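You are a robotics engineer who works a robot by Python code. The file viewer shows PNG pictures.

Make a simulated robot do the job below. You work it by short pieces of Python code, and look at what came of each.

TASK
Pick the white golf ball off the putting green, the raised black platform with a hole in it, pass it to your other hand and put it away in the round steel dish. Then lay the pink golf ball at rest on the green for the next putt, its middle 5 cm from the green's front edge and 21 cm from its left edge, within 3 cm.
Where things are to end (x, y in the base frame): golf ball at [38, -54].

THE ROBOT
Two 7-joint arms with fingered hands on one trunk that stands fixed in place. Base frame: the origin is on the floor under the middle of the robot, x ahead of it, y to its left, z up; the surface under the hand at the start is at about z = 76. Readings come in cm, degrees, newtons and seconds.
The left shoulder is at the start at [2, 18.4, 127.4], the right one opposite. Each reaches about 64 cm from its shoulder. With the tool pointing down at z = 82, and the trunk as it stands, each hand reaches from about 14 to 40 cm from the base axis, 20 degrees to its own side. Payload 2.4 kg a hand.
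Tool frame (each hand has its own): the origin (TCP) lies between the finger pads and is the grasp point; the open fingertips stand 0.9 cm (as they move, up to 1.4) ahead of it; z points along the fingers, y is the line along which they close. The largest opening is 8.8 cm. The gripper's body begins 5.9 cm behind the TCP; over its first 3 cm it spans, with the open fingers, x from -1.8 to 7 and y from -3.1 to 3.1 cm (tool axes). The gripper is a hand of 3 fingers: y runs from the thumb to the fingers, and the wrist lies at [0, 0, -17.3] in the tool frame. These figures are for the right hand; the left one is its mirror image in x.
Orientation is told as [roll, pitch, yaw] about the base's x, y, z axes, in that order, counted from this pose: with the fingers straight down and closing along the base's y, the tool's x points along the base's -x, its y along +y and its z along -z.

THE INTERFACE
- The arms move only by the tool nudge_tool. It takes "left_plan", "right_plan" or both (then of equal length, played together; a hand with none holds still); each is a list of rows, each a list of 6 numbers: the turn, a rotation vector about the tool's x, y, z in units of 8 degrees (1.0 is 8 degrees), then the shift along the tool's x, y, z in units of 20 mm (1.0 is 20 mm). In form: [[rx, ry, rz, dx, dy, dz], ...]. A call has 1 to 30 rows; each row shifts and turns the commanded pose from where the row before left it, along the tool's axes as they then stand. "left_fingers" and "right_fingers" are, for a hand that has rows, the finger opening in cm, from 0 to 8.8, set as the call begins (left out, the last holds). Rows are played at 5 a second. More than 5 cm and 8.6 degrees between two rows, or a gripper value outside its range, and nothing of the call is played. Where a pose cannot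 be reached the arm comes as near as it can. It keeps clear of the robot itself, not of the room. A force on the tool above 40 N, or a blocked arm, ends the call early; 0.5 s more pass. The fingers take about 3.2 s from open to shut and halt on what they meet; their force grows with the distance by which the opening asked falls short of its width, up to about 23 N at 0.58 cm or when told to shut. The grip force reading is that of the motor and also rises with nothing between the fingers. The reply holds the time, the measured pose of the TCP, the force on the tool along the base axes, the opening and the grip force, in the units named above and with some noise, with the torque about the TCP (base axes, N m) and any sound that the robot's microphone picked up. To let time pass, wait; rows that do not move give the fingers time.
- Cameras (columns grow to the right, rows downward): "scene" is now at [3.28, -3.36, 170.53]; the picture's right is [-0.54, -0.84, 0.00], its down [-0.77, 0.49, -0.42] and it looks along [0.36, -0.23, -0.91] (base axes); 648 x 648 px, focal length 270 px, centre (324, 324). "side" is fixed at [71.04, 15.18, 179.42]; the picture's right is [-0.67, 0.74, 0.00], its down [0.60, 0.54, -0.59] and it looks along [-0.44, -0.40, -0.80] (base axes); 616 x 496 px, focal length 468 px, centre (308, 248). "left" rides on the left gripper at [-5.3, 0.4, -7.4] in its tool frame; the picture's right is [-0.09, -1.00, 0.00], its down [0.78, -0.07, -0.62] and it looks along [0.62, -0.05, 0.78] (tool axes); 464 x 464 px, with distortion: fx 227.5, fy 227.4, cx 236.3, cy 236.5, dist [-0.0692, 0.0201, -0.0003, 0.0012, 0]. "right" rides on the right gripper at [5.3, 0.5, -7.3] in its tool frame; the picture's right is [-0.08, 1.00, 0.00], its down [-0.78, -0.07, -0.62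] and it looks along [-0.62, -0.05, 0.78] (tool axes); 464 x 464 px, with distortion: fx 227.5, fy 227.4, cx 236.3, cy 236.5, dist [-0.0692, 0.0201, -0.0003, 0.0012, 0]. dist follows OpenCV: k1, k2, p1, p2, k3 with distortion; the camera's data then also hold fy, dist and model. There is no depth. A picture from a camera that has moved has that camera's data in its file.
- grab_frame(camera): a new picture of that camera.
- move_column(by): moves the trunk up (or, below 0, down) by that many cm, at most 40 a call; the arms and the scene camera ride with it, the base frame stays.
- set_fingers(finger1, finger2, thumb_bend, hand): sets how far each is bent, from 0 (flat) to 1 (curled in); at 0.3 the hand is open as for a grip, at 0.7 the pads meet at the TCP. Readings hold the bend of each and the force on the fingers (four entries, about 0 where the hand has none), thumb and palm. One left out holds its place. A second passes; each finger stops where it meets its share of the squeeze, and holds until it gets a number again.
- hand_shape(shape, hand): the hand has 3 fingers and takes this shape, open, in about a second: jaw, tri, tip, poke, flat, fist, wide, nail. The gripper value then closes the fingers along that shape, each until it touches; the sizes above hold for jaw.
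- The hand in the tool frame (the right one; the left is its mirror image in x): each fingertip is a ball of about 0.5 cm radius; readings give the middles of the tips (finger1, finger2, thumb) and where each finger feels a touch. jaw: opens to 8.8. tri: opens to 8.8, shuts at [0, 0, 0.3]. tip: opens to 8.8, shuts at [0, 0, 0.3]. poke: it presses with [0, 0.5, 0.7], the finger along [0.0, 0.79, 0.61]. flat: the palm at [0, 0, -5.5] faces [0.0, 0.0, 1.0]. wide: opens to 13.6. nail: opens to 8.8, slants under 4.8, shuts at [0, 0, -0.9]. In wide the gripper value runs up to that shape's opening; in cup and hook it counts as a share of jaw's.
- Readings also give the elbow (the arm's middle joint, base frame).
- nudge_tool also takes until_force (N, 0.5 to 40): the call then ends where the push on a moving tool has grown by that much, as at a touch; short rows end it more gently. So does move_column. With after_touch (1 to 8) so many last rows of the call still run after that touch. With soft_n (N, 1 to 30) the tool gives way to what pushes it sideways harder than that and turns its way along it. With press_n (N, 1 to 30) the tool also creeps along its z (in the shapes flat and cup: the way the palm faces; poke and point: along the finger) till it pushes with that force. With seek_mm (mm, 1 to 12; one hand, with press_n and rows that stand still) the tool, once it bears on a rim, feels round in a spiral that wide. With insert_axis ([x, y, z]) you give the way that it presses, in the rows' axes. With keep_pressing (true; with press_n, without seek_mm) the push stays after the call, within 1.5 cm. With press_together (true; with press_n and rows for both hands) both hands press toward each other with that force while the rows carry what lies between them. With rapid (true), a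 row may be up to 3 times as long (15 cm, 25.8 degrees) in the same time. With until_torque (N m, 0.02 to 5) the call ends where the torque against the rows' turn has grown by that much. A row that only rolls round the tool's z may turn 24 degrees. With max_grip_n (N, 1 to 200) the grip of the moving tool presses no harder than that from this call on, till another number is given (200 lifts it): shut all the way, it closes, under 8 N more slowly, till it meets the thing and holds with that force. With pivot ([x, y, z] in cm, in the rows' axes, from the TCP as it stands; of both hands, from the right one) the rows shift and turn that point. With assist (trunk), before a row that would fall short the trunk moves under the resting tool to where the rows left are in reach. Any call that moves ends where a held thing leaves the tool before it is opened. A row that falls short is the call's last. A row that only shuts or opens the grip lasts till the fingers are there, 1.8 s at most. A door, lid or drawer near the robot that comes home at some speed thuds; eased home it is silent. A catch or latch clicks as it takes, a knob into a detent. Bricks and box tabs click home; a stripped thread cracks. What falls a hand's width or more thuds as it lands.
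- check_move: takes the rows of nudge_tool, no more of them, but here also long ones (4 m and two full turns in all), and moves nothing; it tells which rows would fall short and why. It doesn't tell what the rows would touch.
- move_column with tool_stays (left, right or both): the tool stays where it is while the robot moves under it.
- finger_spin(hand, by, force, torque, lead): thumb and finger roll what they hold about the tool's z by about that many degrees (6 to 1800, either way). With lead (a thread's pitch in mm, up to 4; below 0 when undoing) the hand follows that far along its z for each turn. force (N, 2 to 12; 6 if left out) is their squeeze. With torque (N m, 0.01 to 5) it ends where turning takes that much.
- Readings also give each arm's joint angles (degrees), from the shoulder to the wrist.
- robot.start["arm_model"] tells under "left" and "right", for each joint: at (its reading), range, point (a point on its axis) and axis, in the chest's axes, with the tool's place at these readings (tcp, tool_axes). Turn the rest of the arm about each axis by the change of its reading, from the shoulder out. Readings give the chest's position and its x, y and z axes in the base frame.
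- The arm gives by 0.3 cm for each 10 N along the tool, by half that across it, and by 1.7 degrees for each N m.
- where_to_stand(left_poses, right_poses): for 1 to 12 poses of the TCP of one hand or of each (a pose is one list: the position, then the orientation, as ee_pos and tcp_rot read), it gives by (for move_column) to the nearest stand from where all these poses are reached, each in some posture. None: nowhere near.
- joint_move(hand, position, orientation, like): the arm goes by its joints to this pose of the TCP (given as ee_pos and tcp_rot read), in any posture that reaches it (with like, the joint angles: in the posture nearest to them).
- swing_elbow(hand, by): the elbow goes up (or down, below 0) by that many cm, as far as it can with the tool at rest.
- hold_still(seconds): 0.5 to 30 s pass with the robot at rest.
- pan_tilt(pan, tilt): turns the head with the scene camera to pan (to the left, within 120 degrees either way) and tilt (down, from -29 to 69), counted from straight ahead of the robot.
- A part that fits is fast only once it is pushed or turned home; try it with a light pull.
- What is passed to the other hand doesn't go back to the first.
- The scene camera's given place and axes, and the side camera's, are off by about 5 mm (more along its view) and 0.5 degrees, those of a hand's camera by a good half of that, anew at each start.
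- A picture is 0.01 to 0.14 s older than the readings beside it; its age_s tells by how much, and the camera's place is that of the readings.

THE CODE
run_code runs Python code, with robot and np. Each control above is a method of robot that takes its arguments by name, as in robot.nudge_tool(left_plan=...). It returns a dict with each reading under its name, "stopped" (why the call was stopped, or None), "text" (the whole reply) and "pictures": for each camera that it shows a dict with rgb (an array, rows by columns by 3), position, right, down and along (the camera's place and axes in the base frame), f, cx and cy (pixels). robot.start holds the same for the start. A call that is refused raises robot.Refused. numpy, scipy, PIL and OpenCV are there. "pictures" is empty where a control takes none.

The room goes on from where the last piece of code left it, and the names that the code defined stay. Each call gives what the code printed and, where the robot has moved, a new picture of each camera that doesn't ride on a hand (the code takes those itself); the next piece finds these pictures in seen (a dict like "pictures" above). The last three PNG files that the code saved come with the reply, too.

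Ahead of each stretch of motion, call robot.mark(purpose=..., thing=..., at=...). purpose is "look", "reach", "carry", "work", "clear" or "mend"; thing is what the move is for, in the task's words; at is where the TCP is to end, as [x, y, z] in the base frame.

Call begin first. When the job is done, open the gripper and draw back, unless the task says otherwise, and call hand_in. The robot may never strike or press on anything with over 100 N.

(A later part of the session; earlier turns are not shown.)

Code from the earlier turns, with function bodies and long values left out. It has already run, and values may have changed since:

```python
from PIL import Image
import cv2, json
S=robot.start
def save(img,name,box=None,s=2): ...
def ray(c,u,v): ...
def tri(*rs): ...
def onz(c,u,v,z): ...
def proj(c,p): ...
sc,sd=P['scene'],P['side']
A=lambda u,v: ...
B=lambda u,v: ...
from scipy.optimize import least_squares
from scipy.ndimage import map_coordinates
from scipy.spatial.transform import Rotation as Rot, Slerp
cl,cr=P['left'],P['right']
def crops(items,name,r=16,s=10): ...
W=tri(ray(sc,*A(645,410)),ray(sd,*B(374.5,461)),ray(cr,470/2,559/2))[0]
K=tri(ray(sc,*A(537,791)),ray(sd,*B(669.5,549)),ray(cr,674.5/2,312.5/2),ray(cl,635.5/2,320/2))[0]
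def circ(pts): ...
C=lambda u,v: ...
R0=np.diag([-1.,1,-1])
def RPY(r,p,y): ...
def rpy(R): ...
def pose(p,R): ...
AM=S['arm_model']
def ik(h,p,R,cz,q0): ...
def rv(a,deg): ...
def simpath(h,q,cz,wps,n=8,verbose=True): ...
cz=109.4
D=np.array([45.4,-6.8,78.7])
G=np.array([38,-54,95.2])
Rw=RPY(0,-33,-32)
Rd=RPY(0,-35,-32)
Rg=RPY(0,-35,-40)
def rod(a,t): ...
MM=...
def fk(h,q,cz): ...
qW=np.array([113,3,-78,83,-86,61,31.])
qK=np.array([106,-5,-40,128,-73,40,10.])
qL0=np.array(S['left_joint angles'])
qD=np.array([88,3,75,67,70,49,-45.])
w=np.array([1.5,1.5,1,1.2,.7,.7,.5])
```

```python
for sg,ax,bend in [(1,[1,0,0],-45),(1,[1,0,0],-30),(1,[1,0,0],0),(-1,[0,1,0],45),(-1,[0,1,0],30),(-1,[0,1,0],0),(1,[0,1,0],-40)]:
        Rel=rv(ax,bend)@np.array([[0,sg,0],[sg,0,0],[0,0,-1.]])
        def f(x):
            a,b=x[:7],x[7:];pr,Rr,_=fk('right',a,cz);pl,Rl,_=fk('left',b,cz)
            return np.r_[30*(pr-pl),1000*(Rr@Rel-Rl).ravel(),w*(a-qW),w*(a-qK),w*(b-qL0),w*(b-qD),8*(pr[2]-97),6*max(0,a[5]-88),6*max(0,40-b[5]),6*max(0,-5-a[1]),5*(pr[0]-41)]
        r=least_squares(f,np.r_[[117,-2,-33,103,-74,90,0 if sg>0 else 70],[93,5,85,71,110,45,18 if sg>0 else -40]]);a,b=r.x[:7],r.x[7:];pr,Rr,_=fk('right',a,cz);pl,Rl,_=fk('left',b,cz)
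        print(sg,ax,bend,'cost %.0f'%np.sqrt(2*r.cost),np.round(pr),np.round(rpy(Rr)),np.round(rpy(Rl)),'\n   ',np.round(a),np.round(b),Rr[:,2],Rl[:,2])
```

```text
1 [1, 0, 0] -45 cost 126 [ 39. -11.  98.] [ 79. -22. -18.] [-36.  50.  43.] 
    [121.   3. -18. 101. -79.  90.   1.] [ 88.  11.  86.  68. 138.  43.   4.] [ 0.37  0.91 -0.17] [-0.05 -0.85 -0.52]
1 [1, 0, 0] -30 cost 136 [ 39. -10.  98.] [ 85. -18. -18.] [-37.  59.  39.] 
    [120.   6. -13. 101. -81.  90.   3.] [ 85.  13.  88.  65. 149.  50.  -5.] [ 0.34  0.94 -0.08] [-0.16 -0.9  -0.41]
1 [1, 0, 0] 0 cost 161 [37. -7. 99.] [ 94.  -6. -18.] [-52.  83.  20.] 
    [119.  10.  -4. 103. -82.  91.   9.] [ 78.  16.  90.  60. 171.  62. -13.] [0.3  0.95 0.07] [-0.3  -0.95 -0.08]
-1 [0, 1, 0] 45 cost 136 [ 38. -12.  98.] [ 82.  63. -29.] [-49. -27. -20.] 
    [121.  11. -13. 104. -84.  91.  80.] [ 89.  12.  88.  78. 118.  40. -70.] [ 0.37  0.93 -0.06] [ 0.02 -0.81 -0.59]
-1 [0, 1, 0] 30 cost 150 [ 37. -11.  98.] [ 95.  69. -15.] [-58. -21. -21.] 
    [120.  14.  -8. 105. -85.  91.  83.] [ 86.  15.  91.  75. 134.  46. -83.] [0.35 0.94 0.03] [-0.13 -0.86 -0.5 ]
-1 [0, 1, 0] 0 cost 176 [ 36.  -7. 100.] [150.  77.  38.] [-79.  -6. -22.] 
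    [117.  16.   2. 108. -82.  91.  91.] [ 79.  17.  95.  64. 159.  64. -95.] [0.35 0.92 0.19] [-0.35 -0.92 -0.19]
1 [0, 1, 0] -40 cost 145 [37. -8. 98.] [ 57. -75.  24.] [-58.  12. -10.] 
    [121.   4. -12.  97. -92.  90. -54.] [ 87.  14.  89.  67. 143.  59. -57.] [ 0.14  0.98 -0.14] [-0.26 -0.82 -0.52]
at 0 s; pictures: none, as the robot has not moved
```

```python
from scipy.interpolate import CubicSpline, PchipInterpolator
last=dict(S)
CMD={h:[np.array(S[h+'_ee_pos'],float),RPY(*S[h+'_tcp_rot'])] for h in('left','right')}
def meas(h): return np.array(last[h+'_ee_pos'],float),RPY(*last[h+'_tcp_rot'])
def sync(*hs):
    for h in hs: CMD[h]=list(meas(h))
def bez(pts,t):
    pts=[np.array(p,float) for p in pts]
    while len(pts)>1: pts=[a*(1-t)+b*t for a,b in zip(pts[:-1],pts[1:])]
    return pts[0]
def path(h,ctrl,R1=None,n=None,rot=(0,1),v=2.6,start=None):
    p0,Ra=start or CMD[h]
    if R1 is None:R1=Ra
    ts=np.linspace(0,1,200);ps=np.array([bez([p0]+list(ctrl),t) for t in ts])
    L=np.r_[0,np.cumsum(np.linalg.norm(np.diff(ps,axis=0),axis=1))]+ts*1e-6
    ang=np.degrees(Rot.from_matrix(R1@Ra.T).magnitude())
    if n is None:n=int(min(30,max(3,np.ceil(L[-1]/v*1.3),np.ceil(ang/(rot[1]-rot[0])/7.5*1.3))))
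    u=(np.arange(n)+.5)/n;sp=np.minimum(1,np.minimum(u,1-u)/0.2);s=np.cumsum(sp)/sp.sum()
    sl=Slerp([0,1],Rot.from_matrix([Ra,R1]))
    return [(np.array([np.interp(x*L[-1],L,ps[:,i]) for i in range(3)]),sl(np.clip((x-rot[0])/(rot[1]-rot[0]),0,1)).as_matrix()) for x in s]
def rows(h,poses):
    p,R=CMD[h];out=[]
    for p1,R1 in poses:
        out.append([float(x) for x in np.r_[np.degrees(Rot.from_matrix(R.T@R1).as_rotvec())/8,R.T@(p1-p)/2]]);p,R=p1,R1
    return out
def show(*hs):
    print('t',last['time'],'stopped',last['stopped'],'chest',last['chest position'],[l for l in last['text'].split('\n') if 'sound' in l.lower() or 'heard' in l.lower()])
    for h in hs: print(h,{k[len(h)+1:]:v for k,v in last.items() if k.startswith(h+'_')})
def go(left=None,right=None,check=False,**kw):
    global last
    pl={h:x for h,x in(('left',left),('right',right)) if x is not None}
    a={h+'_plan':rows(h,x) for h,x in pl.items()}
    if check: print(robot.check_move(**a)['text']);return
    last=robot.nudge_tool(**a,**kw)
    for h,x in pl.items():
        CMD[h]=list(x[-1]);p,R=meas(h)
        print(h,'off',p-x[-1][0],'%.1f deg'%np.degrees(Rot.from_matrix(R@x[-1][1].T).magnitude()))
        if last['stopped']:sync(h)
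    show(*pl)
def grab(c): return robot.grab_frame(camera=c)['pictures'][c]
robot.mark(purpose='reach',thing='white golf ball',at=[39.7,-50.6,95.2])
last=robot.move_column(by=-16);show('left','right');sync('left','right')
Rw=RPY(0,-29,-32)
pre=W-7.5*Rw[:,2]
pp=path('right',[pre-5*Rw[:,2]+[-4,0,0],pre],Rw)
print(len(pp))
go(right=pp+path('right',[W],start=pp[-1]),check=True)
```

```text
t 2.5 stopped None chest [-0.08, -0.07, 111.47] []
left {'ee_pos': [27.12, -5.14, 103.72], 'tcp_rot': [-0.1, 0.0, 0.0], 'force': [-0.3, 0.5, 0.1], 'ft_torque': [0.01, -0.03, 0.02], 'grip_width': 8.8, 'gripper_force': 0.2, 'shape': 'jaw', 'bend': [0.3, 0.3, 0.3], 'finger forces': [0.1, 0.1, 0.0, 0.0, 0.0, 0.0], 'fingertips': [[-0.83, 4.83, 0.22], [0.81, 4.92, 0.22], [0.01, -5.06, 0.3]], 'joint angles': [118.5, 2.3, 81.7, 92.3, 118.5, 82.7, -4.0], 'elbow': [23.4, 16.82, 122.6]}
right {'ee_pos': [2.55, -46.59, 108.35], 'tcp_rot': [0.1, 0.0, 0.0], 'force': [0.5, -0.1, 0.3], 'ft_torque': [0.01, 0.0, 0.01], 'grip_width': 8.78, 'gripper_force': 0.1, 'shape': 'jaw', 'bend': [0.3, 0.3, 0.3], 'finger forces': [0.0, 0.1, 0.0, 0.0, 0.0, 0.1], 'fingertips': [[0.85, 4.93, 0.43], [-0.85, 4.91, 0.39], [0.0, -5.03, 0.25]], 'joint angles': [137.9, 20.0, -111.9, 107.1, -133.2, 79.0, -41.7], 'elbow': [15.92, -29.15, 128.25]}
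18
every row is in reach
right fingertips at the last pose, as now bent (base frame): [[42.0, -46.3, 94.4], [43.1, -47.0, 95.2], [37.3, -55.0, 94.9]]
at 2 s; pictures: scene, side
```

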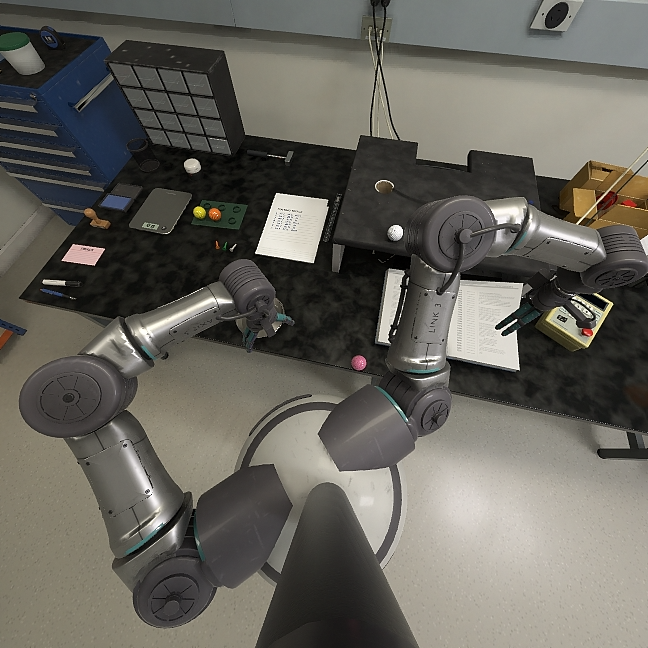

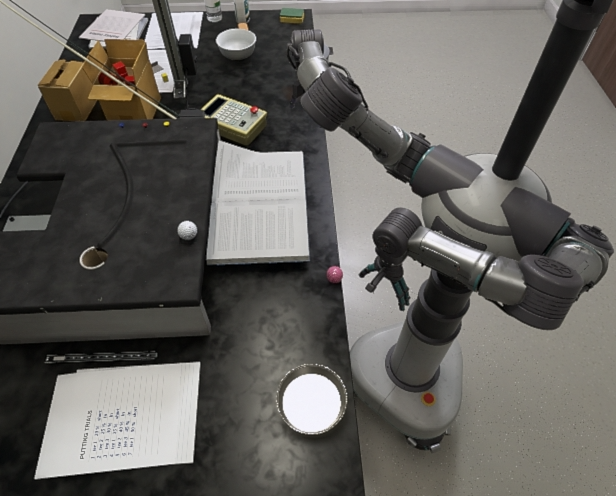

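```python
sc1=seen['scene'];cr1=grab('right');cl1=grab('left')
go(right=pp,right_fingers=7.2)
cr2=grab('right');save(cr2['rgb'],'r.png');save(cr1['rgb'],'r1.png');print(proj(cr2,W)*2)
```

```text
right off [-0.02 -0.05 -0.04] 0.1 deg
t 6.4 stopped None chest [-0.06, -0.06, 111.46] []
right {'ee_pos': [36.64, -48.75, 101.64], 'tcp_rot': [0.0, -29.0, -32.1], 'force': [0.5, 0.8, 0.6], 'ft_torque': [0.03, 0.02, -0.02], 'grip_width': 7.04, 'gripper_force': 0.0, 'shape': 'jaw', 'bend': [0.37, 0.37, 0.38], 'finger forces': [0.0, 0.0, 0.1, 0.0, 0.0, 0.0], 'fingertips': [[0.88, 4.08, 0.3], [-0.78, 4.09, 0.32], [-0.02, -4.22, 0.26]], 'joint angles': [110.0, 4.2, -79.5, 82.1, -87.0, 64.3, 31.9], 'elbow': [24.29, -22.67, 119.1]}
[475.07 315.97]
at 6 s; pictures: scene, side, r.png, r1.png
```

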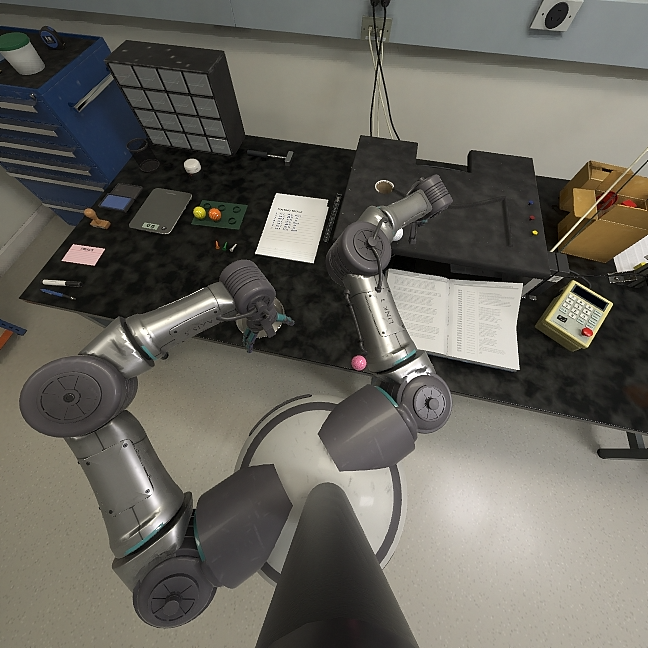

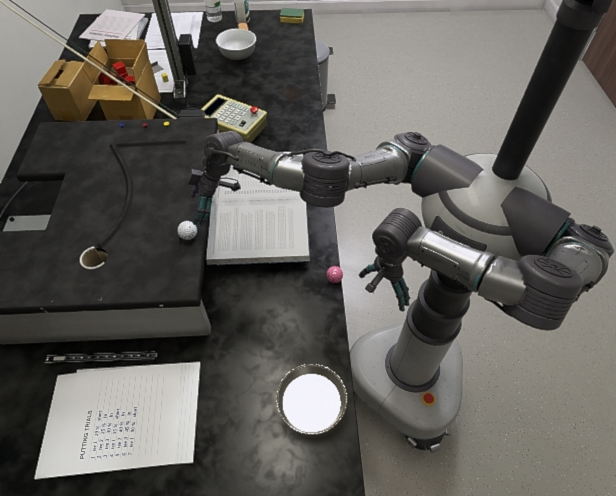

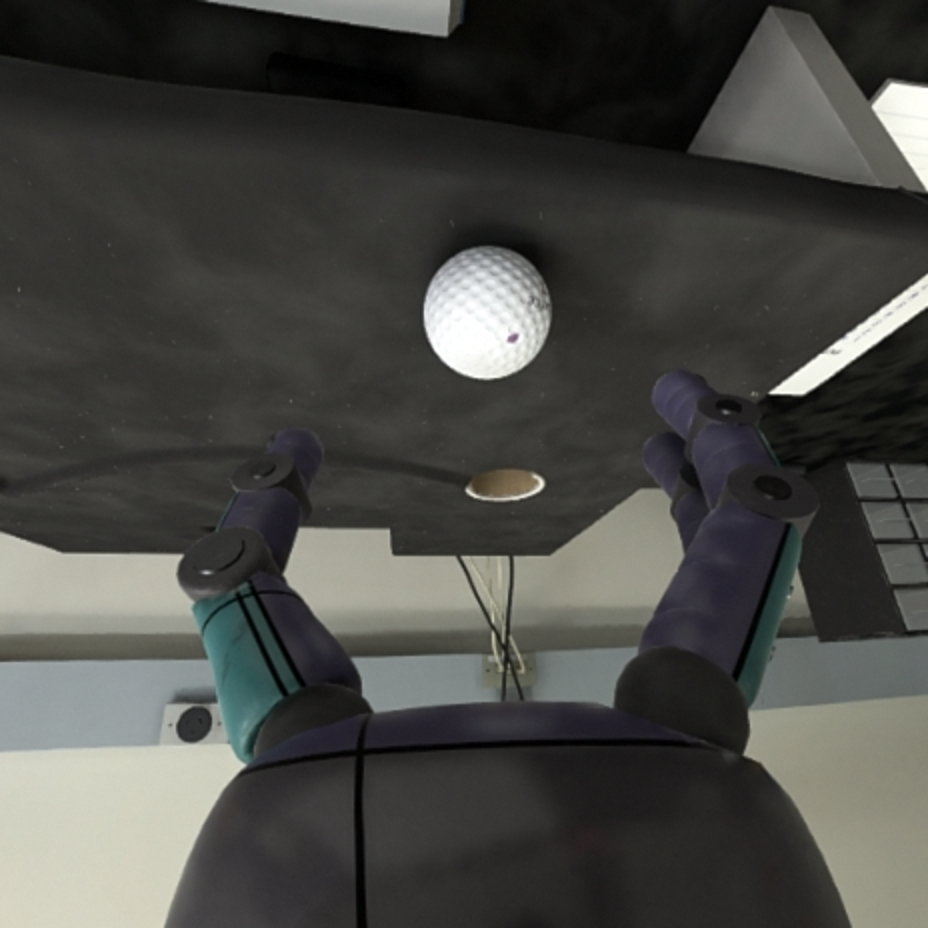

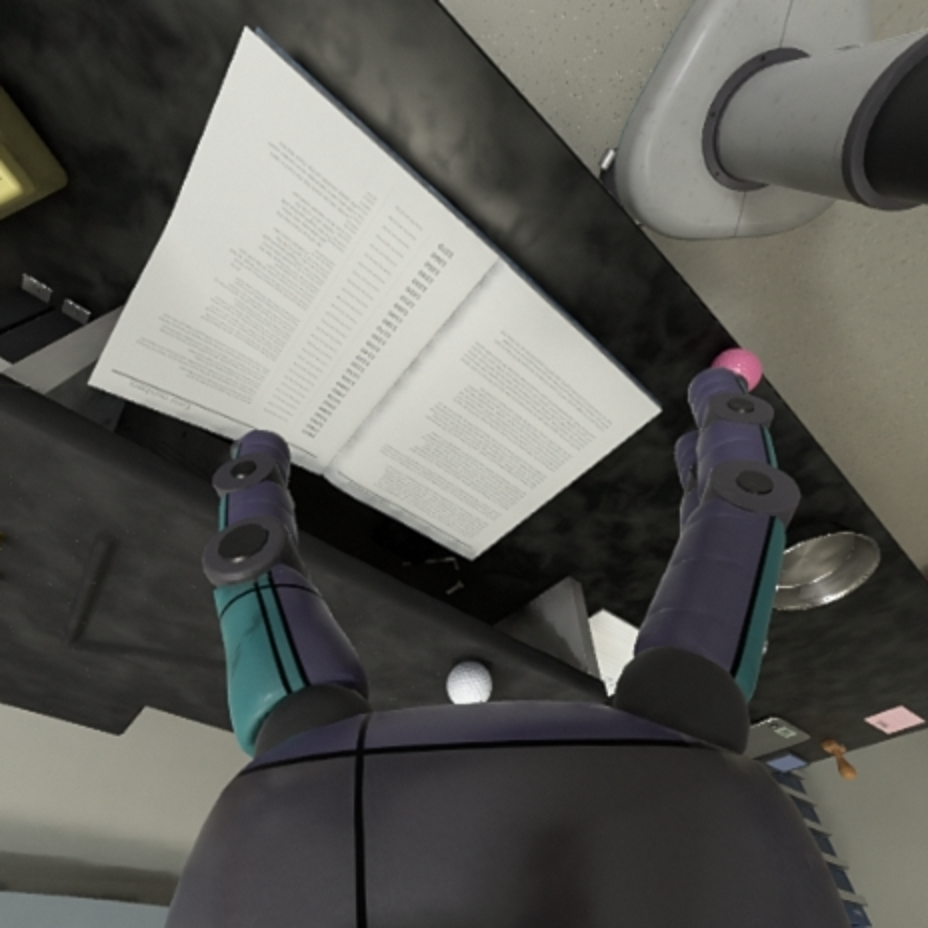

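```python
RB=2.135
def sphere(c,pts):
    ds=np.array([ray(c,u,v)[1] for u,v in pts]);o=np.array(c['position'])
    m=np.linalg.lstsq(ds,np.ones(len(ds)),rcond=None)[0];ca=1/np.linalg.norm(m)
    p0=o+m*ca*RB/np.sqrt(1-ca*ca)
    def f(p):
        d=p-o;Dd=np.linalg.norm(d);return (np.arccos(ds@d/Dd)-np.arcsin(RB/Dd))*c['f']
    r=least_squares(f,p0,loss='cauchy',f_scale=0.4);return r.x,np.median(np.abs(r.fun))
def edges(c,u,v,r,chan=None,angs=np.arange(0,360,6),span=0.2):
    g=c['rgb'].astype(float);g=g.mean(2) if chan is None else g@np.array(chan,float)
    out=[]
    for a in np.radians(angs):
        rs=np.arange(r*(1-span),r*(1+span),0.1)
        x=map_coordinates(g,[v-.5+rs*np.sin(a),u-.5+rs*np.cos(a)],order=3)
        i=np.argmin(np.gradient(x));out.append((u+rs[i]*np.cos(a),v+rs[i]*np.sin(a)))
    return out
W2,e=sphere(cr2,edges(cr2,244,156.3,32.5));p,R=meas('right')
print(W2,e,'tool',R.T@(W2-p))
print(tri(ray(cr2,*proj(cr2,W2)),ray(cr,235,279.5),ray(cr1,469/2,683/2)))
print(tri(ray(cr2,*proj(cr2,W2)),ray(sd,*B(374.5,461))))
for t in last['right_fingertips']: print(t,proj(cr2,p+R@t)*2)
a=np.array(Image.fromarray(cr2['rgb']).resize((464*4,464*4),Image.BICUBIC))
for t in last['right_fingertips']:
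    q=p+R@t;u=proj(cr2,q)*4;cv2.circle(a,tuple(int(x) for x in u),int(4*227.5*.55/((q-cr2['position'])@cr2['along'])),(0,255,0),1)
Image.fromarray(np.clip(a[650:1100,400:1600]*1.8,0,255).astype(np.uint8)).save('a.png')
s2=seen['side'];a=np.array(Image.fromarray(s2['rgb']).crop((165,165,235,250)).resize((700,850),Image.BICUBIC))
a=np.clip(a*2.,0,255).astype(np.uint8)
for t in last['right_fingertips']:
    u=(proj(s2,p+R@t)-[165,165])*10;cv2.circle(a,tuple(int(x) for x in u),24,(0,255,0),1)
Image.fromarray(a).save('b.png')
```

```text
[ 40.3  -50.51  94.76] 0.07709377914842337 tool [-0.19  0.46  7.98]
(array([ 40.39, -50.45,  94.3 ]), [0.33, 0.13, 0.2])
(array([ 39.89, -50.36,  95.29]), [0.15, 0.15])
[0.88, 4.08, 0.3] [686.44 385.41]
[-0.78, 4.09, 0.32] [670.68 456.  ]
[-0.02, -4.22, 0.26] [271.42 455.19]
at 6 s; pictures: a.png, b.png
```

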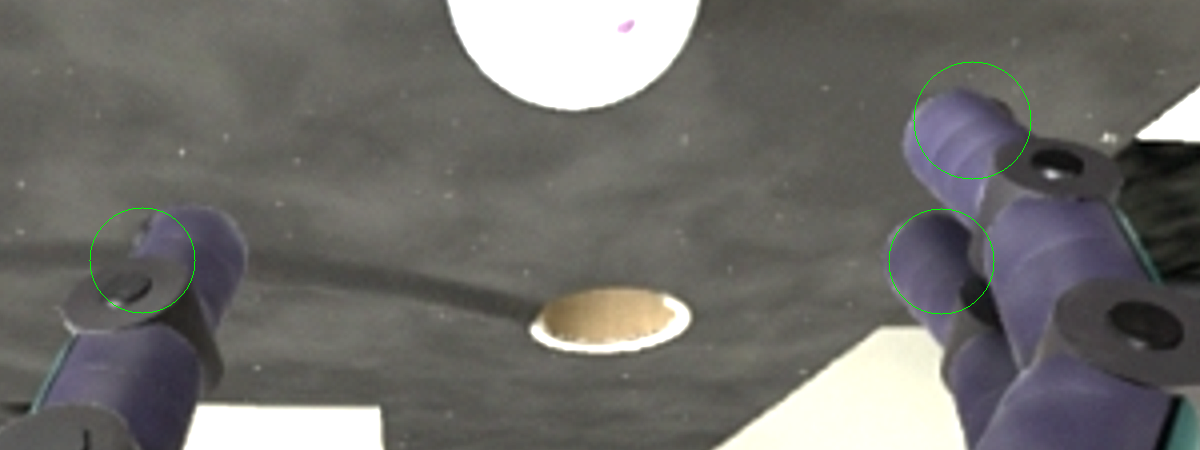

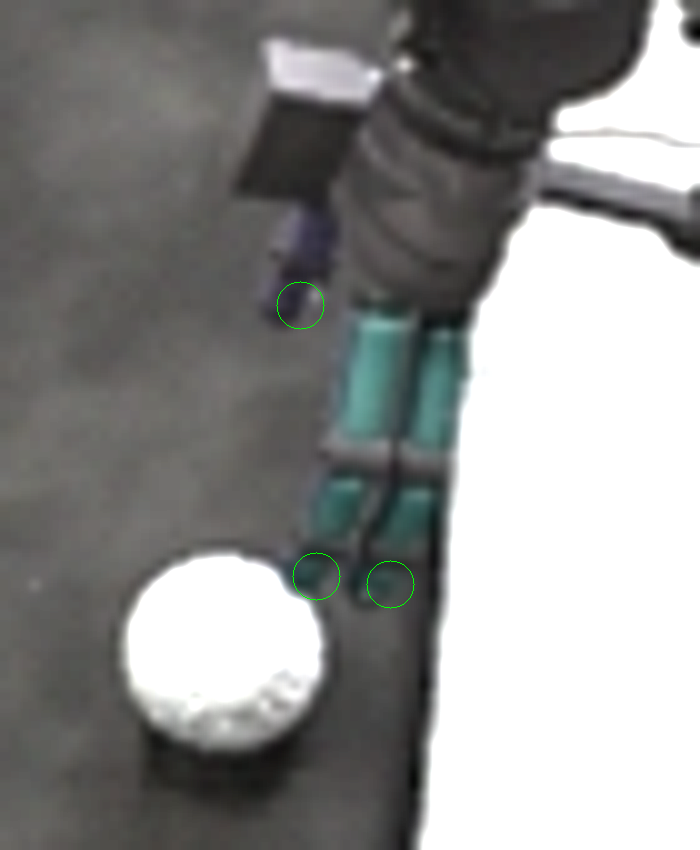

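```python
def corr(c,x):
    c=dict(c);M=np.array([c['right'],c['down'],c['along']]).T
    c['position']=np.array(c['position'])+M@x[:3];M=M@Rot.from_rotvec(np.radians(x[3:])).as_matrix()
    c['right'],c['down'],c['along']=M.T;return c
def ballpx(c,p,chan=None):
    for _ in range(3):
        u,v=proj(c,p);r=c['f']*RB/((p-c['position'])@c['along'])
        p,e=sphere(c,edges(c,u,v,r,chan,span=.45))
    return proj(c,p)
PK=[1,-1,0]
obs=[('W','scene',sc,ballpx(sc,W),.4),('W','side',sd,ballpx(sd,W),.4),('W','right',cr,ballpx(cr,W),.4),('W','right',cr1,ballpx(cr1,W),.5),('W','right',cr2,proj(cr2,W2),1.),('W','scene',sc1,ballpx(sc1,W),.4),
('K','scene',sc,ballpx(sc,K,PK),.4),('K','scene',sc1,ballpx(sc1,K,PK),.4),('K','side',sd,ballpx(sd,K,PK),.4),('K','right',cr,ballpx(cr,K,PK),.4),('K','left',cl,ballpx(cl,K,PK),.4),
('b1','right',cr,B(618,340),.6),('b1','right',cr1,B(662,409),.6),('b1','side',sd,B(618,513),.8),('b1','scene',sc,A(588,730),1),('b1','left',cl,B(717,320),1),
('b2','right',cr,B(472,474),.8),('b2','right',cr1,B(473,560),.8),('b2','side',sd,B(414,519),.8),('b2','scene',sc,A(626,503),1.2),
('b3','right',cr,B(323,60),.8),('b3','right',cr1,B(248,26),.8),('b3','side',sd,B(606,304),.8),('b3','scene',sc,A(1006,815),1),('b3','left',cl,B(818,527),1),
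('b4','right',cr,B(194,310),.8),('b4','right',cr1,B(89,383),.8),('b4','side',sd,B(438,281),1.2),('b4','scene',sc,A(1023,557),1),
('h','right',cr,B(409.5,631.5),.6),('h','right',cr2,B(504.5,484.5),1),('h','side',sd,B(188,515),.6),('h','scene',sc,A(616,258),.6),
('d','scene',sc,(270.8,338.5),.5),('d','side',sd,(311.7,403.3),.5)]
p2,R2=meas('right');tp=[p2+R2@t for t in last['right_fingertips']]
fix=[('right',cr2,tp[0],((400+962)/4,(650+146)/4),3),('right',cr2,tp[1],((400+940)/4,(650+265)/4),3),('right',cr2,tp[2],((400+194)/4,(650+258)/4),3),
('side',s2,tp[0],(165+37.6,165+58.4),1),('side',s2,tp[1],(165+30.3,165+57.4),1),('side',s2,tp[2],(165+28.5,165+30.2),1)]
sizes=[('W','right',cr2,np.linalg.norm(W2-cr2['position']),.2)]
cams=['scene','side','right','left']
def BA():
    names=sorted({o[0] for o in obs})
    x0=np.r_[np.zeros(24),np.concatenate([tri(*[ray(o[2],*o[3]) for o in obs if o[0]==n])[0] for n in names])]
    def f(x):
        cx={c:x[6*i:6*i+6] for i,c in enumerate(cams)};pt={n:x[24+3*i:27+3*i] for i,n in enumerate(names)};r=[]
        for c in cams: r+=list(cx[c]/np.array([.4,.4,.8,.4,.4,.4])/(1 if c in cams[:2] else .6))
        for n,c,im,uv,s in obs: r+=list((proj(corr(im,cx[c]),pt[n])-uv)/s)
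        for c,im,q,uv,s in fix: r+=list((proj(corr(im,cx[c]),q)-uv)/s)
        for n,c,im,d,s in sizes: r.append((np.linalg.norm(pt[n]-corr(im,cx[c])['position'])-d)/s)
        return np.array(r)
    r=least_squares(f,x0,loss='soft_l1');x=r.x;sg=np.sqrt(np.diag(np.linalg.inv(r.jac.T@r.jac)))
    CX={c:x[6*i:6*i+6] for i,c in enumerate(cams)};PT={n:x[24+3*i:27+3*i] for i,n in enumerate(names)}
    print(CX,'rms',np.sqrt(np.mean(r.fun**2)))
    for i,n in enumerate(names):print(n,PT[n],sg[24+3*i:27+3*i])
    return CX,PT
CX,PT=BA();print(R2.T@(PT['W']-p2))
```

```text
{'scene': array([-0.07,  0.09,  0.52, -0.27, -0.06,  0.  ]), 'side': array([ 0.08, -0.1 , -0.14, -0.06,  0.16, -0.22]), 'right': array([-0.28, -0.  , -0.71, -0.01,  0.11, -0.16]), 'left': array([ 0.02, -0.16, -0.27,  0.14,  0.05, -0.04])} rms 0.3402437792370721
K [ 16.96 -23.91  78.27] [0.15 0.14 0.25]
W [ 39.6  -50.36  95.02] [0.11 0.1  0.12]
b1 [ 18.75 -31.3   81.  ] [0.16 0.14 0.23]
b2 [ 37.22 -49.86  81.32] [0.2  0.18 0.26]
b3 [ -8.91 -58.96  81.45] [0.16 0.23 0.45]
b4 [  9.11 -75.72  87.36] [0.18 0.36 0.4 ]
d [45.29 -6.4  76.67] [0.23 0.21 0.45]
h [ 58.09 -61.34  92.98] [0.18 0.19 0.19]
[0.26 0.21 7.42]
at 6 s; pictures: none, as the robot has not moved
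```

```python
W=PT['W'].copy()
robot.mark(purpose='reach',thing='white golf ball',at=[float(x) for x in W])
go(right=path('right',[W],n=6))
cr3=grab('right');save(cr3['rgb'],'r1.png')
def inhand(h,c,guess=(0,0,0),chan=None,angs=np.arange(0,360,6)):
    c=corr(c,CX[h]);p,R=meas(h);q=p+R@np.array(guess,float)
    for _ in range(3):
        u,v=proj(c,q);dd=(q-c['position'])@c['along'];r=c['f']*RB/np.sqrt(dd*dd-RB*RB)
        q,e=sphere(c,edges(c,u,v,r,chan,angs))
    print('ball',q,'in',h,'tool',R.T@(q-p),'fit',round(e,2));return q,R.T@(q-p)
q,b=inhand('right',cr3)
if np.linalg.norm(b)<0.35 and not last['stopped']:
    go(right=[CMD['right']]*2,right_fingers=0,max_grip_n=10)
    cr4=grab('right');save(cr4['rgb'],'r.png');inhand('right',cr4)
```

```text
right off [ 0.1  -0.02  0.05] 0.1 deg
t 7.9 stopped None chest [-0.07, -0.06, 111.46] []
right {'ee_pos': [39.7, -50.38, 95.07], 'tcp_rot': [-0.1, -29.0, -32.0], 'force': [-0.6, -0.3, 0.3], 'ft_torque': [-0.05, 0.03, 0.01], 'grip_width': 7.04, 'gripper_force': 0.1, 'shape': 'jaw', 'bend': [0.37, 0.37, 0.38], 'finger forces': [0.0, 0.0, 0.1, 0.0, 0.0, 0.0], 'fingertips': [[0.88, 4.08, 0.3], [-0.78, 4.09, 0.32], [-0.02, -4.22, 0.26]], 'joint angles': [99.5, 11.5, -73.4, 67.4, -82.7, 57.2, 37.0], 'elbow': [25.04, -25.57, 114.35]}
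ball [ 39.72 -50.37  94.88] in right tool [0.08 0.02 0.17] fit 0.09
right off [ 0.09 -0.02  0.04] 0.2 deg
t 10.2 stopped None chest [-0.07, -0.07, 111.46] []
right {'ee_pos': [39.69, -50.38, 95.06], 'tcp_rot': [-0.1, -29.0, -32.1], 'force': [0.0, 0.5, 0.9], 'mean force': [0.0, 0.08, 0.07], 'ft_torque': [-0.01, -0.02, 0.01], 'grip_width': 3.59, 'gripper_force': 10.1, 'shape': 'jaw', 'bend': [0.56, 0.56, 0.52], 'finger forces': [4.8, 4.6, 0.0, 0.1, 9.4, 0.1], 'fingertips': [[0.85, 2.09, 0.29], [-0.74, 2.02, 0.24], [0.01, -2.59, 0.21]], 'touch': [[0.71, 1.82, 0.28], [-0.71, 1.74, 0.32], [0.06, -2.3, 0.21]], 'joint angles': [99.5, 11.5, -73.4, 67.5, -82.6, 57.2, 37.0], 'elbow': [25.04, -25.57, 114.35]}
ball [ 39.47 -50.69  94.94] in right tool [ 0.08 -0.38  0.09] fit 0.1
at 10 s; pictures: scene, side, r1.png, r.png
```

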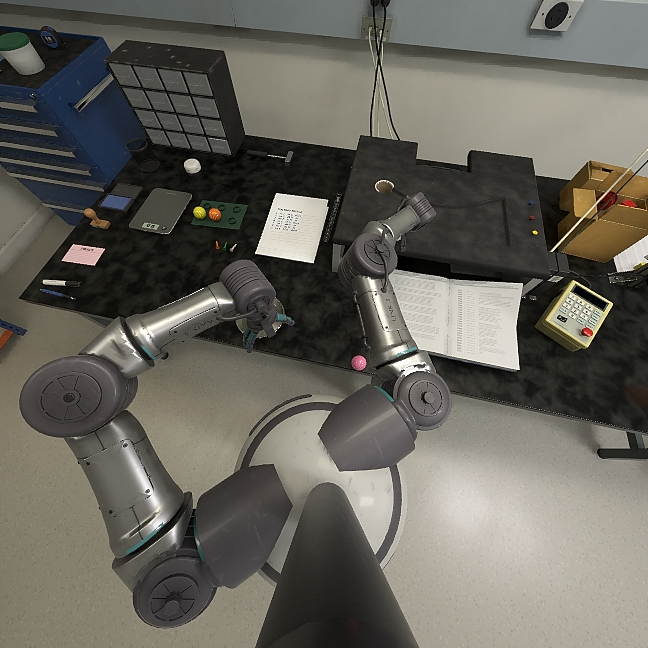

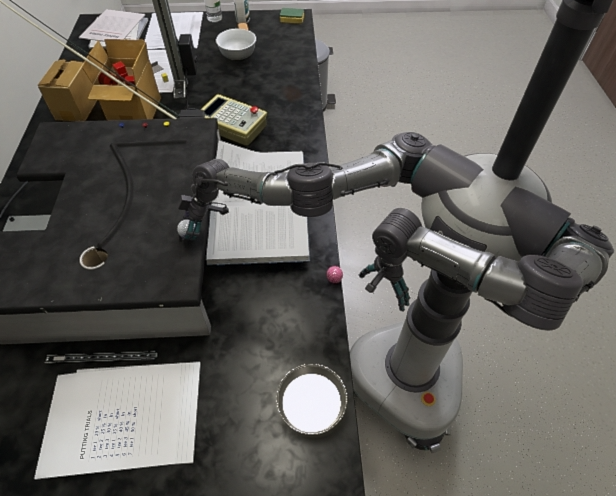

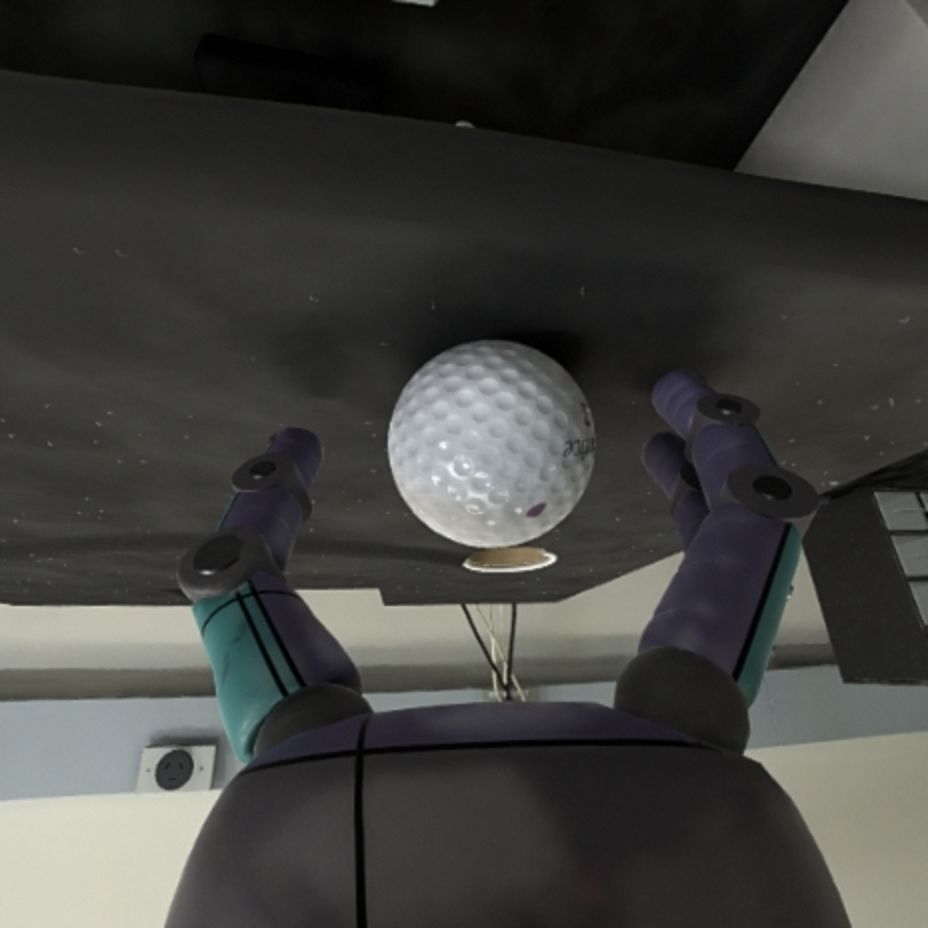

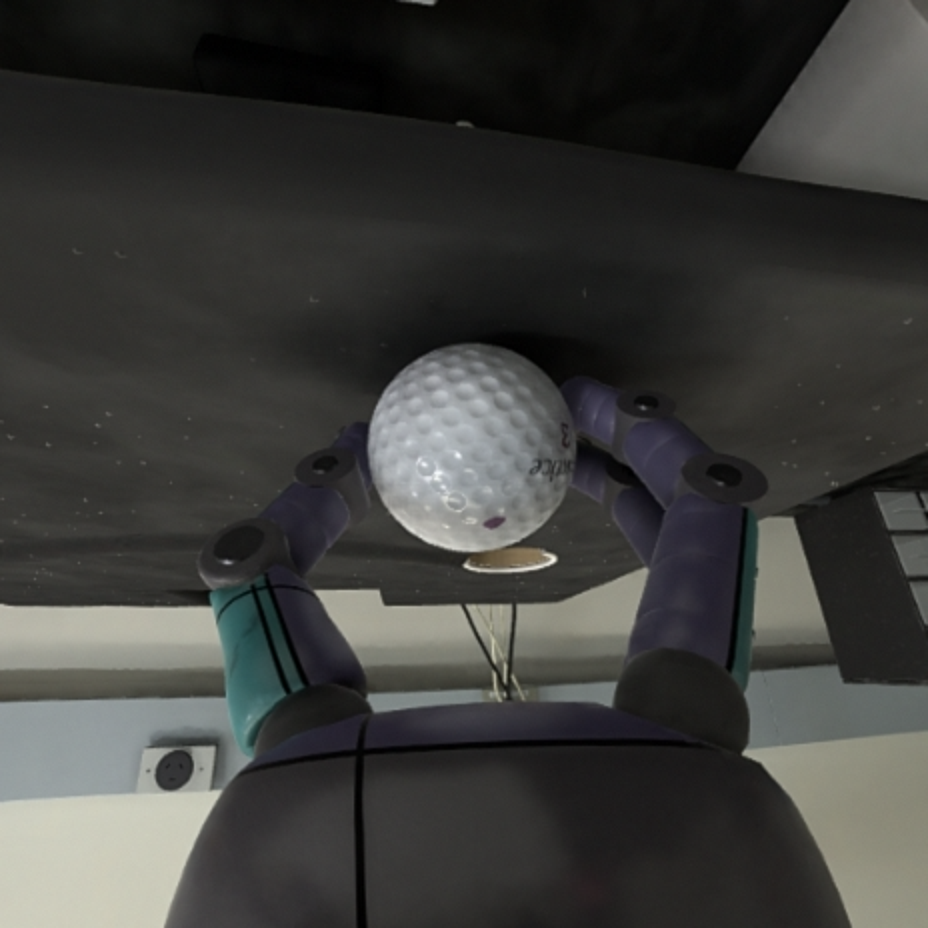

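```python
cz=111.4
H=np.array([39.,-11.5,98.5]);RR=RPY(76,62,-34)
Rel=rv([0,1,0],45)@np.array([[0,-1,0],[-1,0,0],[0,0,-1.]]);RL=RR@Rel
bR=np.array([0.08,-0.22,0.18]);HB=H+RR@bR
print(RR,RL,rpy(RL))
p0=CMD['right'][0]
pr=path('right',[p0+[-2,1.5,11],H-14*RR[:,2]+[3,0,3],H],RR,n=24,rot=(0.08,1))
preL=HB-7.5*RL[:,2]
pl=path('left',[preL-4*RL[:,2],preL],RL,n=24)
print(np.abs(np.linalg.norm(np.array(rows('right',pr))[:,:3],axis=1)).max()*8)
FL=np.array([49.1,-35.4]);eu=np.array([-.699,-.715]);en=np.array([.715,-.699])
def dgreen(p):
    a=(p[:2]-FL)@eu;b=(p[:2]-FL)@en
    return np.linalg.norm([max(0,-a),max(0,-b),max(0,p[2]-93)])
for p,R in pr[::2]: print(p,[round(dgreen(p+R@t),1) for t in ([0,0,0],[7,0,-6],[7,0,-10],[0,0,-17],[0,-5,-3])])
go(left=pl,right=pr,check=True)
simpath('right',last['right_joint angles'],cz,[(str(i),*x) for i,x in enumerate(pr)][3::4],n=2)
simpath('left',last['left_joint angles'],cz,[('pre',preL,RL),('H',HB,RL),('D',D,RPY(0,-40,-35))],n=5)
```

```text
[[-0.39  0.85  0.37]
 [ 0.26 -0.28  0.92]
 [ 0.88  0.46 -0.11]] [[-0.85  0.53  0.02]
 [ 0.28  0.47 -0.84]
 [-0.46 -0.7  -0.54]] [-52.33 -27.1  -18.23]
6.415768331354867
[ 39.56 -50.33  95.25] [np.float64(2.2), np.float64(6.6), np.float64(10.4), np.float64(17.7), np.float64(4.9)]
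[ 39.23 -49.79  96.99] [np.float64(4.0), np.float64(8.2), np.float64(12.1), np.float64(19.5), np.float64(6.6)]
[ 38.64 -47.43  99.74] [np.float64(6.7), np.float64(12.1), np.float64(15.9), np.float64(22.9), np.float64(9.0)]
[ 38.16 -43.43 101.59] [np.float64(8.9), np.float64(16.2), np.float64(19.8), np.float64(25.3), np.float64(10.5)]
[ 37.88 -39.06 102.4 ] [np.float64(10.9), np.float64(19.4), np.float64(22.5), np.float64(26.1), np.float64(11.8)]
[ 37.75 -34.61 102.61] [np.float64(12.9), np.float64(21.8), np.float64(24.3), np.float64(25.7), np.float64(13.4)]
[ 37.72 -30.16 102.41] [np.float64(15.1), np.float64(23.7), np.float64(25.5), np.float64(24.4), np.float64(15.4)]
[ 37.81 -25.73 101.91] [np.float64(17.3), np.float64(25.2), np.float64(26.2), np.float64(22.6), np.float64(17.8)]
[ 38.   -21.35 101.16] [np.float64(19.7), np.float64(26.3), np.float64(26.5), np.float64(20.7), np.float64(20.5)]
[ 38.32 -17.01 100.17] [np.float64(22.5), np.float64(27.1), np.float64(26.6), np.float64(19.2), np.float64(23.3)]
[ 38.71 -13.46  99.16] [np.float64(25.0), np.float64(27.7), np.float64(26.6), np.float64(18.7), np.float64(25.9)]
[ 38.97 -11.72  98.58] [np.float64(26.4), np.float64(28.0), np.float64(26.6), np.float64(18.9), np.float64(27.3)]
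every row is in reach
left fingertips at the last pose, as now bent (base frame): [[42.0, -3.0, 99.3], [40.6, -2.5, 98.5], [36.0, -7.4, 105.9]]
right fingertips at the last pose, as now bent (base frame): [[40.6, -11.6, 100.1], [41.1, -12.0, 98.6], [36.9, -10.6, 97.2]]
right 3 [105.   7. -76.  74. -85.  61.  37.] err 0.00 margin 30 elbow [ 25. -24. 117.] turn 1
right 7 [113.   4. -76.  75. -96.  83.  56.] err 0.00 margin 27 elbow [ 24. -23. 120.] turn 25
right 11 [117.  -0. -68.  81. -96.  97.  69.] err 0.00 margin 18 elbow [ 24. -21. 121.] turn 26
right 15 [118.  -4. -55.  92. -89. 103.  79.] err 0.00 margin 12 elbow [ 24. -19. 122.] turn 26
right 19 [116.  -6. -37.  99. -75. 105.  85.] err 0.00 margin 10 elbow [ 24. -17. 120.] turn 25
right 23 [113.  -6. -28.  99. -68. 105.  87.] err 0.00 margin 10 elbow [ 25. -17. 119.] turn 11
left pre [ 83.  26. 102.  85. 117.  51. -75.] err 0.00 margin 33 elbow [ 24.  27. 109.] turn 65
left H [ 79.  13.  98.  75. 113.  44. -75.] err 0.00 margin 36 elbow [ 26.  21. 107.] turn 0
left D [ 69.  -2.  71.  51.  52.  30. -43.] err 0.00 margin 21 elbow [ 24.  15. 102.] turn 47
at 10 s; pictures: scene, side
```

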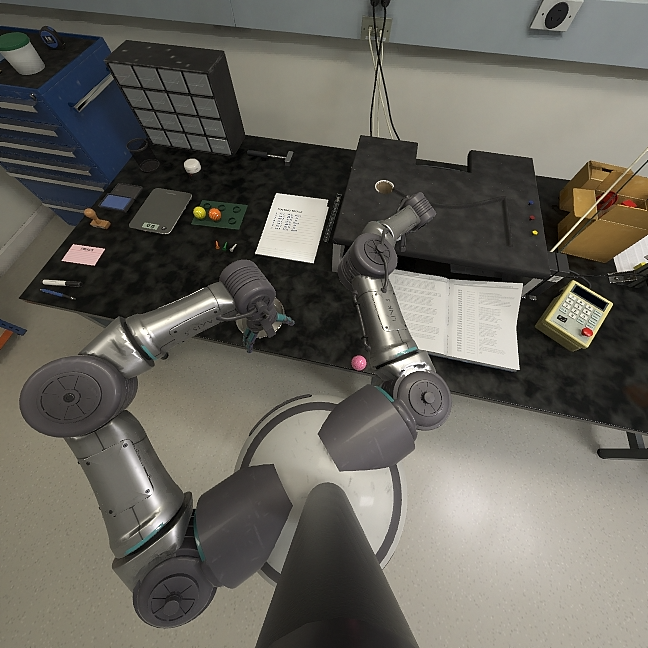

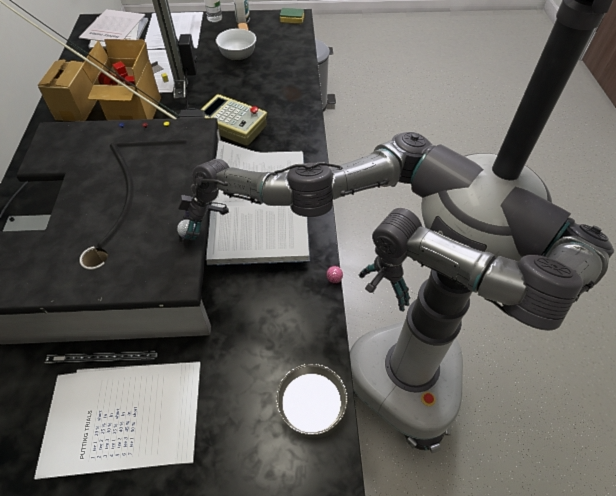

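```python
robot.mark(purpose='carry',thing='white golf ball',at=[float(x) for x in H])
go(left=pl,right=pr,left_fingers=7.2)
cr5=grab('right');cl5=grab('left');save(cr5['rgb'],'r.png');save(cl5['rgb'],'l.png')
inhand('right',cr5,bR);inhand('left',cl5,(0,0,7.5))
```

```text
left off [ 0.03  0.1  -0.03] 0.2 deg
right off [ 0.05 -0.17  0.02] 0.3 deg
t 15.5 stopped None chest [-0.02, 0.11, 111.4] []
left {'ee_pos': [38.75, -4.86, 102.5], 'tcp_rot': [-52.2, -27.2, -18.2], 'force': [0.2, -0.6, 0.2], 'ft_torque': [0.01, 0.0, -0.01], 'grip_width': 7.23, 'gripper_force': 0.1, 'shape': 'jaw', 'bend': [0.38, 0.38, 0.38], 'finger forces': [0.0, 0.0, 0.1, 0.1, 0.1, 0.0], 'fingertips': [[-0.83, 4.12, 0.42], [0.77, 4.03, 0.36], [-0.03, -4.27, 0.29]], 'joint angles': [83.9, 26.6, 100.4, 85.2, 118.2, 49.8, -74.8], 'elbow': [24.51, 26.87, 109.33]}
right {'ee_pos': [39.05, -11.67, 98.52], 'tcp_rot': [75.6, 61.8, -34.2], 'force': [-0.5, 0.5, 0.0], 'ft_torque': [-0.01, 0.01, 0.06], 'grip_width': 3.55, 'gripper_force': 10.1, 'shape': 'jaw', 'bend': [0.56, 0.56, 0.52], 'finger forces': [5.1, 4.5, 0.1, 0.1, 9.7, 0.1], 'fingertips': [[0.85, 2.09, 0.29], [-0.74, 2.02, 0.24], [-0.07, -2.73, 0.33]], 'touch': [[0.74, 1.77, 0.31], [-0.65, 1.67, 0.28], [0.0, -2.3, 0.18]], 'joint angles': [115.9, 0.9, -20.9, 98.9, -75.7, 97.1, 84.3], 'elbow': [24.63, -19.84, 119.48]}
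ball [ 38.69 -11.64  98.57] in right tool [ 0.19 -0.28 -0.11] fit 0.11
ball [ 38.84 -11.54  98.52] in left tool [-0.11 -0.29  7.77] fit 0.11
at 15 s; pictures: scene, side, r.png, l.png
```

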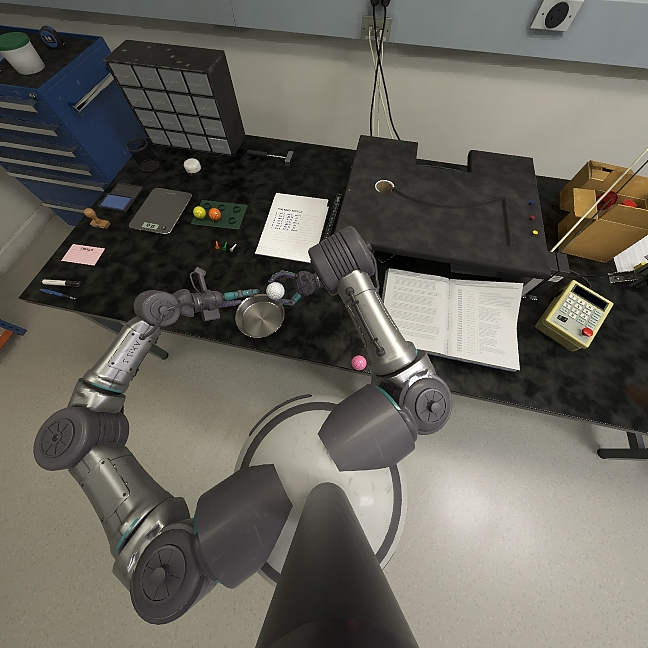

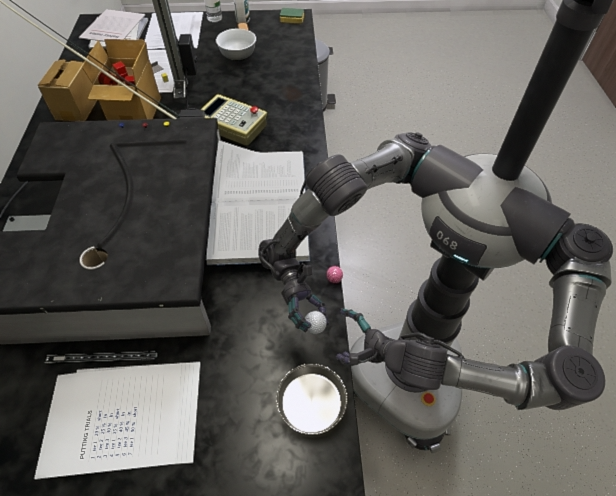

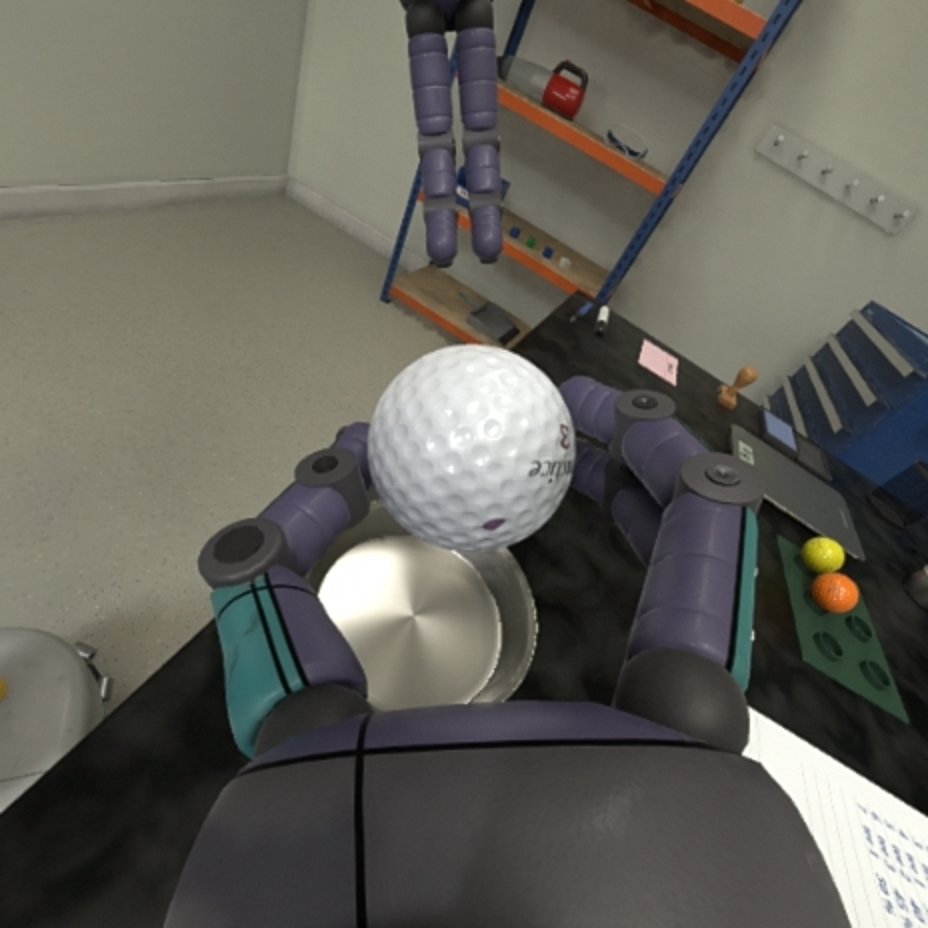

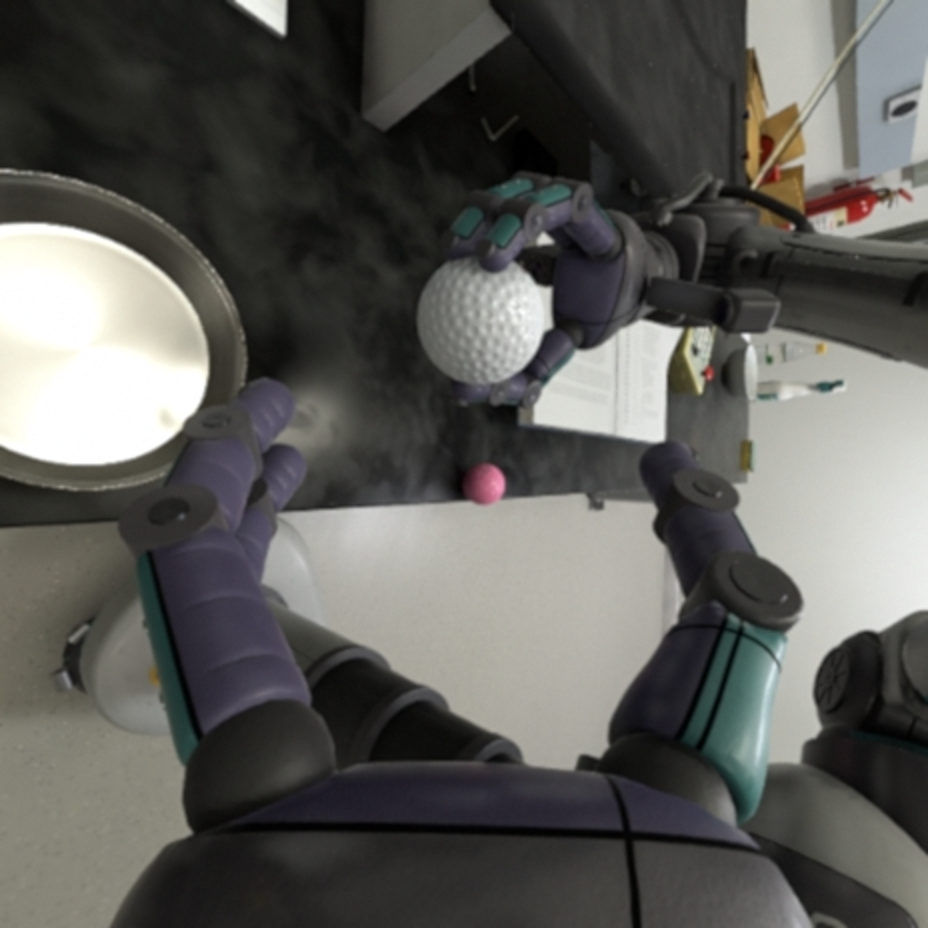

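```python
def grab(c):
    global last
    r=robot.grab_frame(camera=c)
    last={**last,**{k:v for k,v in r.items() if k.startswith(('left_','right_'))}}
    return r['pictures'][c]
q1,_=inhand('right',grab('right'),bR);q2,_=inhand('left',grab('left'),(0,0,7.5))
p,R=meas('right');q3=p+R@bR;print(q3)
HB=(q1+q2+q3)/3
TL=HB-RL@np.array([0,-0.2,0.12])
robot.mark(purpose='reach',thing='white golf ball',at=[float(x) for x in TL])
go(left=path('left',[TL],n=7))
cl6=grab('left');cr6=grab('right');save(cr6['rgb'],'r.png');save(cl6['rgb'],'l.png')
inhand('right',cr6,bR);inhand('left',cl6)
p,R=meas('right');p1,R1=meas('left');print('by readings',R1.T@(p+R@bR-p1))
```

```text
ball [ 38.69 -11.64  98.57] in right tool [ 0.19 -0.28 -0.11] fit 0.11
ball [ 38.84 -11.54  98.52] in left tool [-0.11 -0.29  7.77] fit 0.14
[ 38.9  -11.42  98.47]
left off [-0.16  0.1  -0.07] 0.2 deg
t 17.3 stopped None chest [-0.02, 0.11, 111.4] []
left {'ee_pos': [38.76, -11.24, 98.37], 'tcp_rot': [-52.2, -27.2, -18.2], 'force': [0.7, -1.0, 0.0], 'ft_torque': [0.01, 0.0, 0.01], 'grip_width': 7.23, 'gripper_force': 0.1, 'shape': 'jaw', 'bend': [0.38, 0.38, 0.38], 'finger forces': [0.0, 0.0, 0.1, 0.0, 0.0, 0.0], 'fingertips': [[-0.83, 4.12, 0.42], [0.77, 4.03, 0.36], [-0.03, -4.27, 0.29]], 'joint angles': [80.2, 13.4, 96.7, 75.3, 113.8, 43.4, -75.1], 'elbow': [25.54, 21.5, 107.54]}
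ball [ 38.64 -11.62  98.54] in right tool [ 0.2  -0.29 -0.12] fit 0.19
ball [ 38.88 -11.63  98.48] in left tool [-0.26 -0.19  0.27] fit 0.85
by readings [-0.15 -0.06  0.1 ]
at 17 s; pictures: scene, side, r.png, l.png
```

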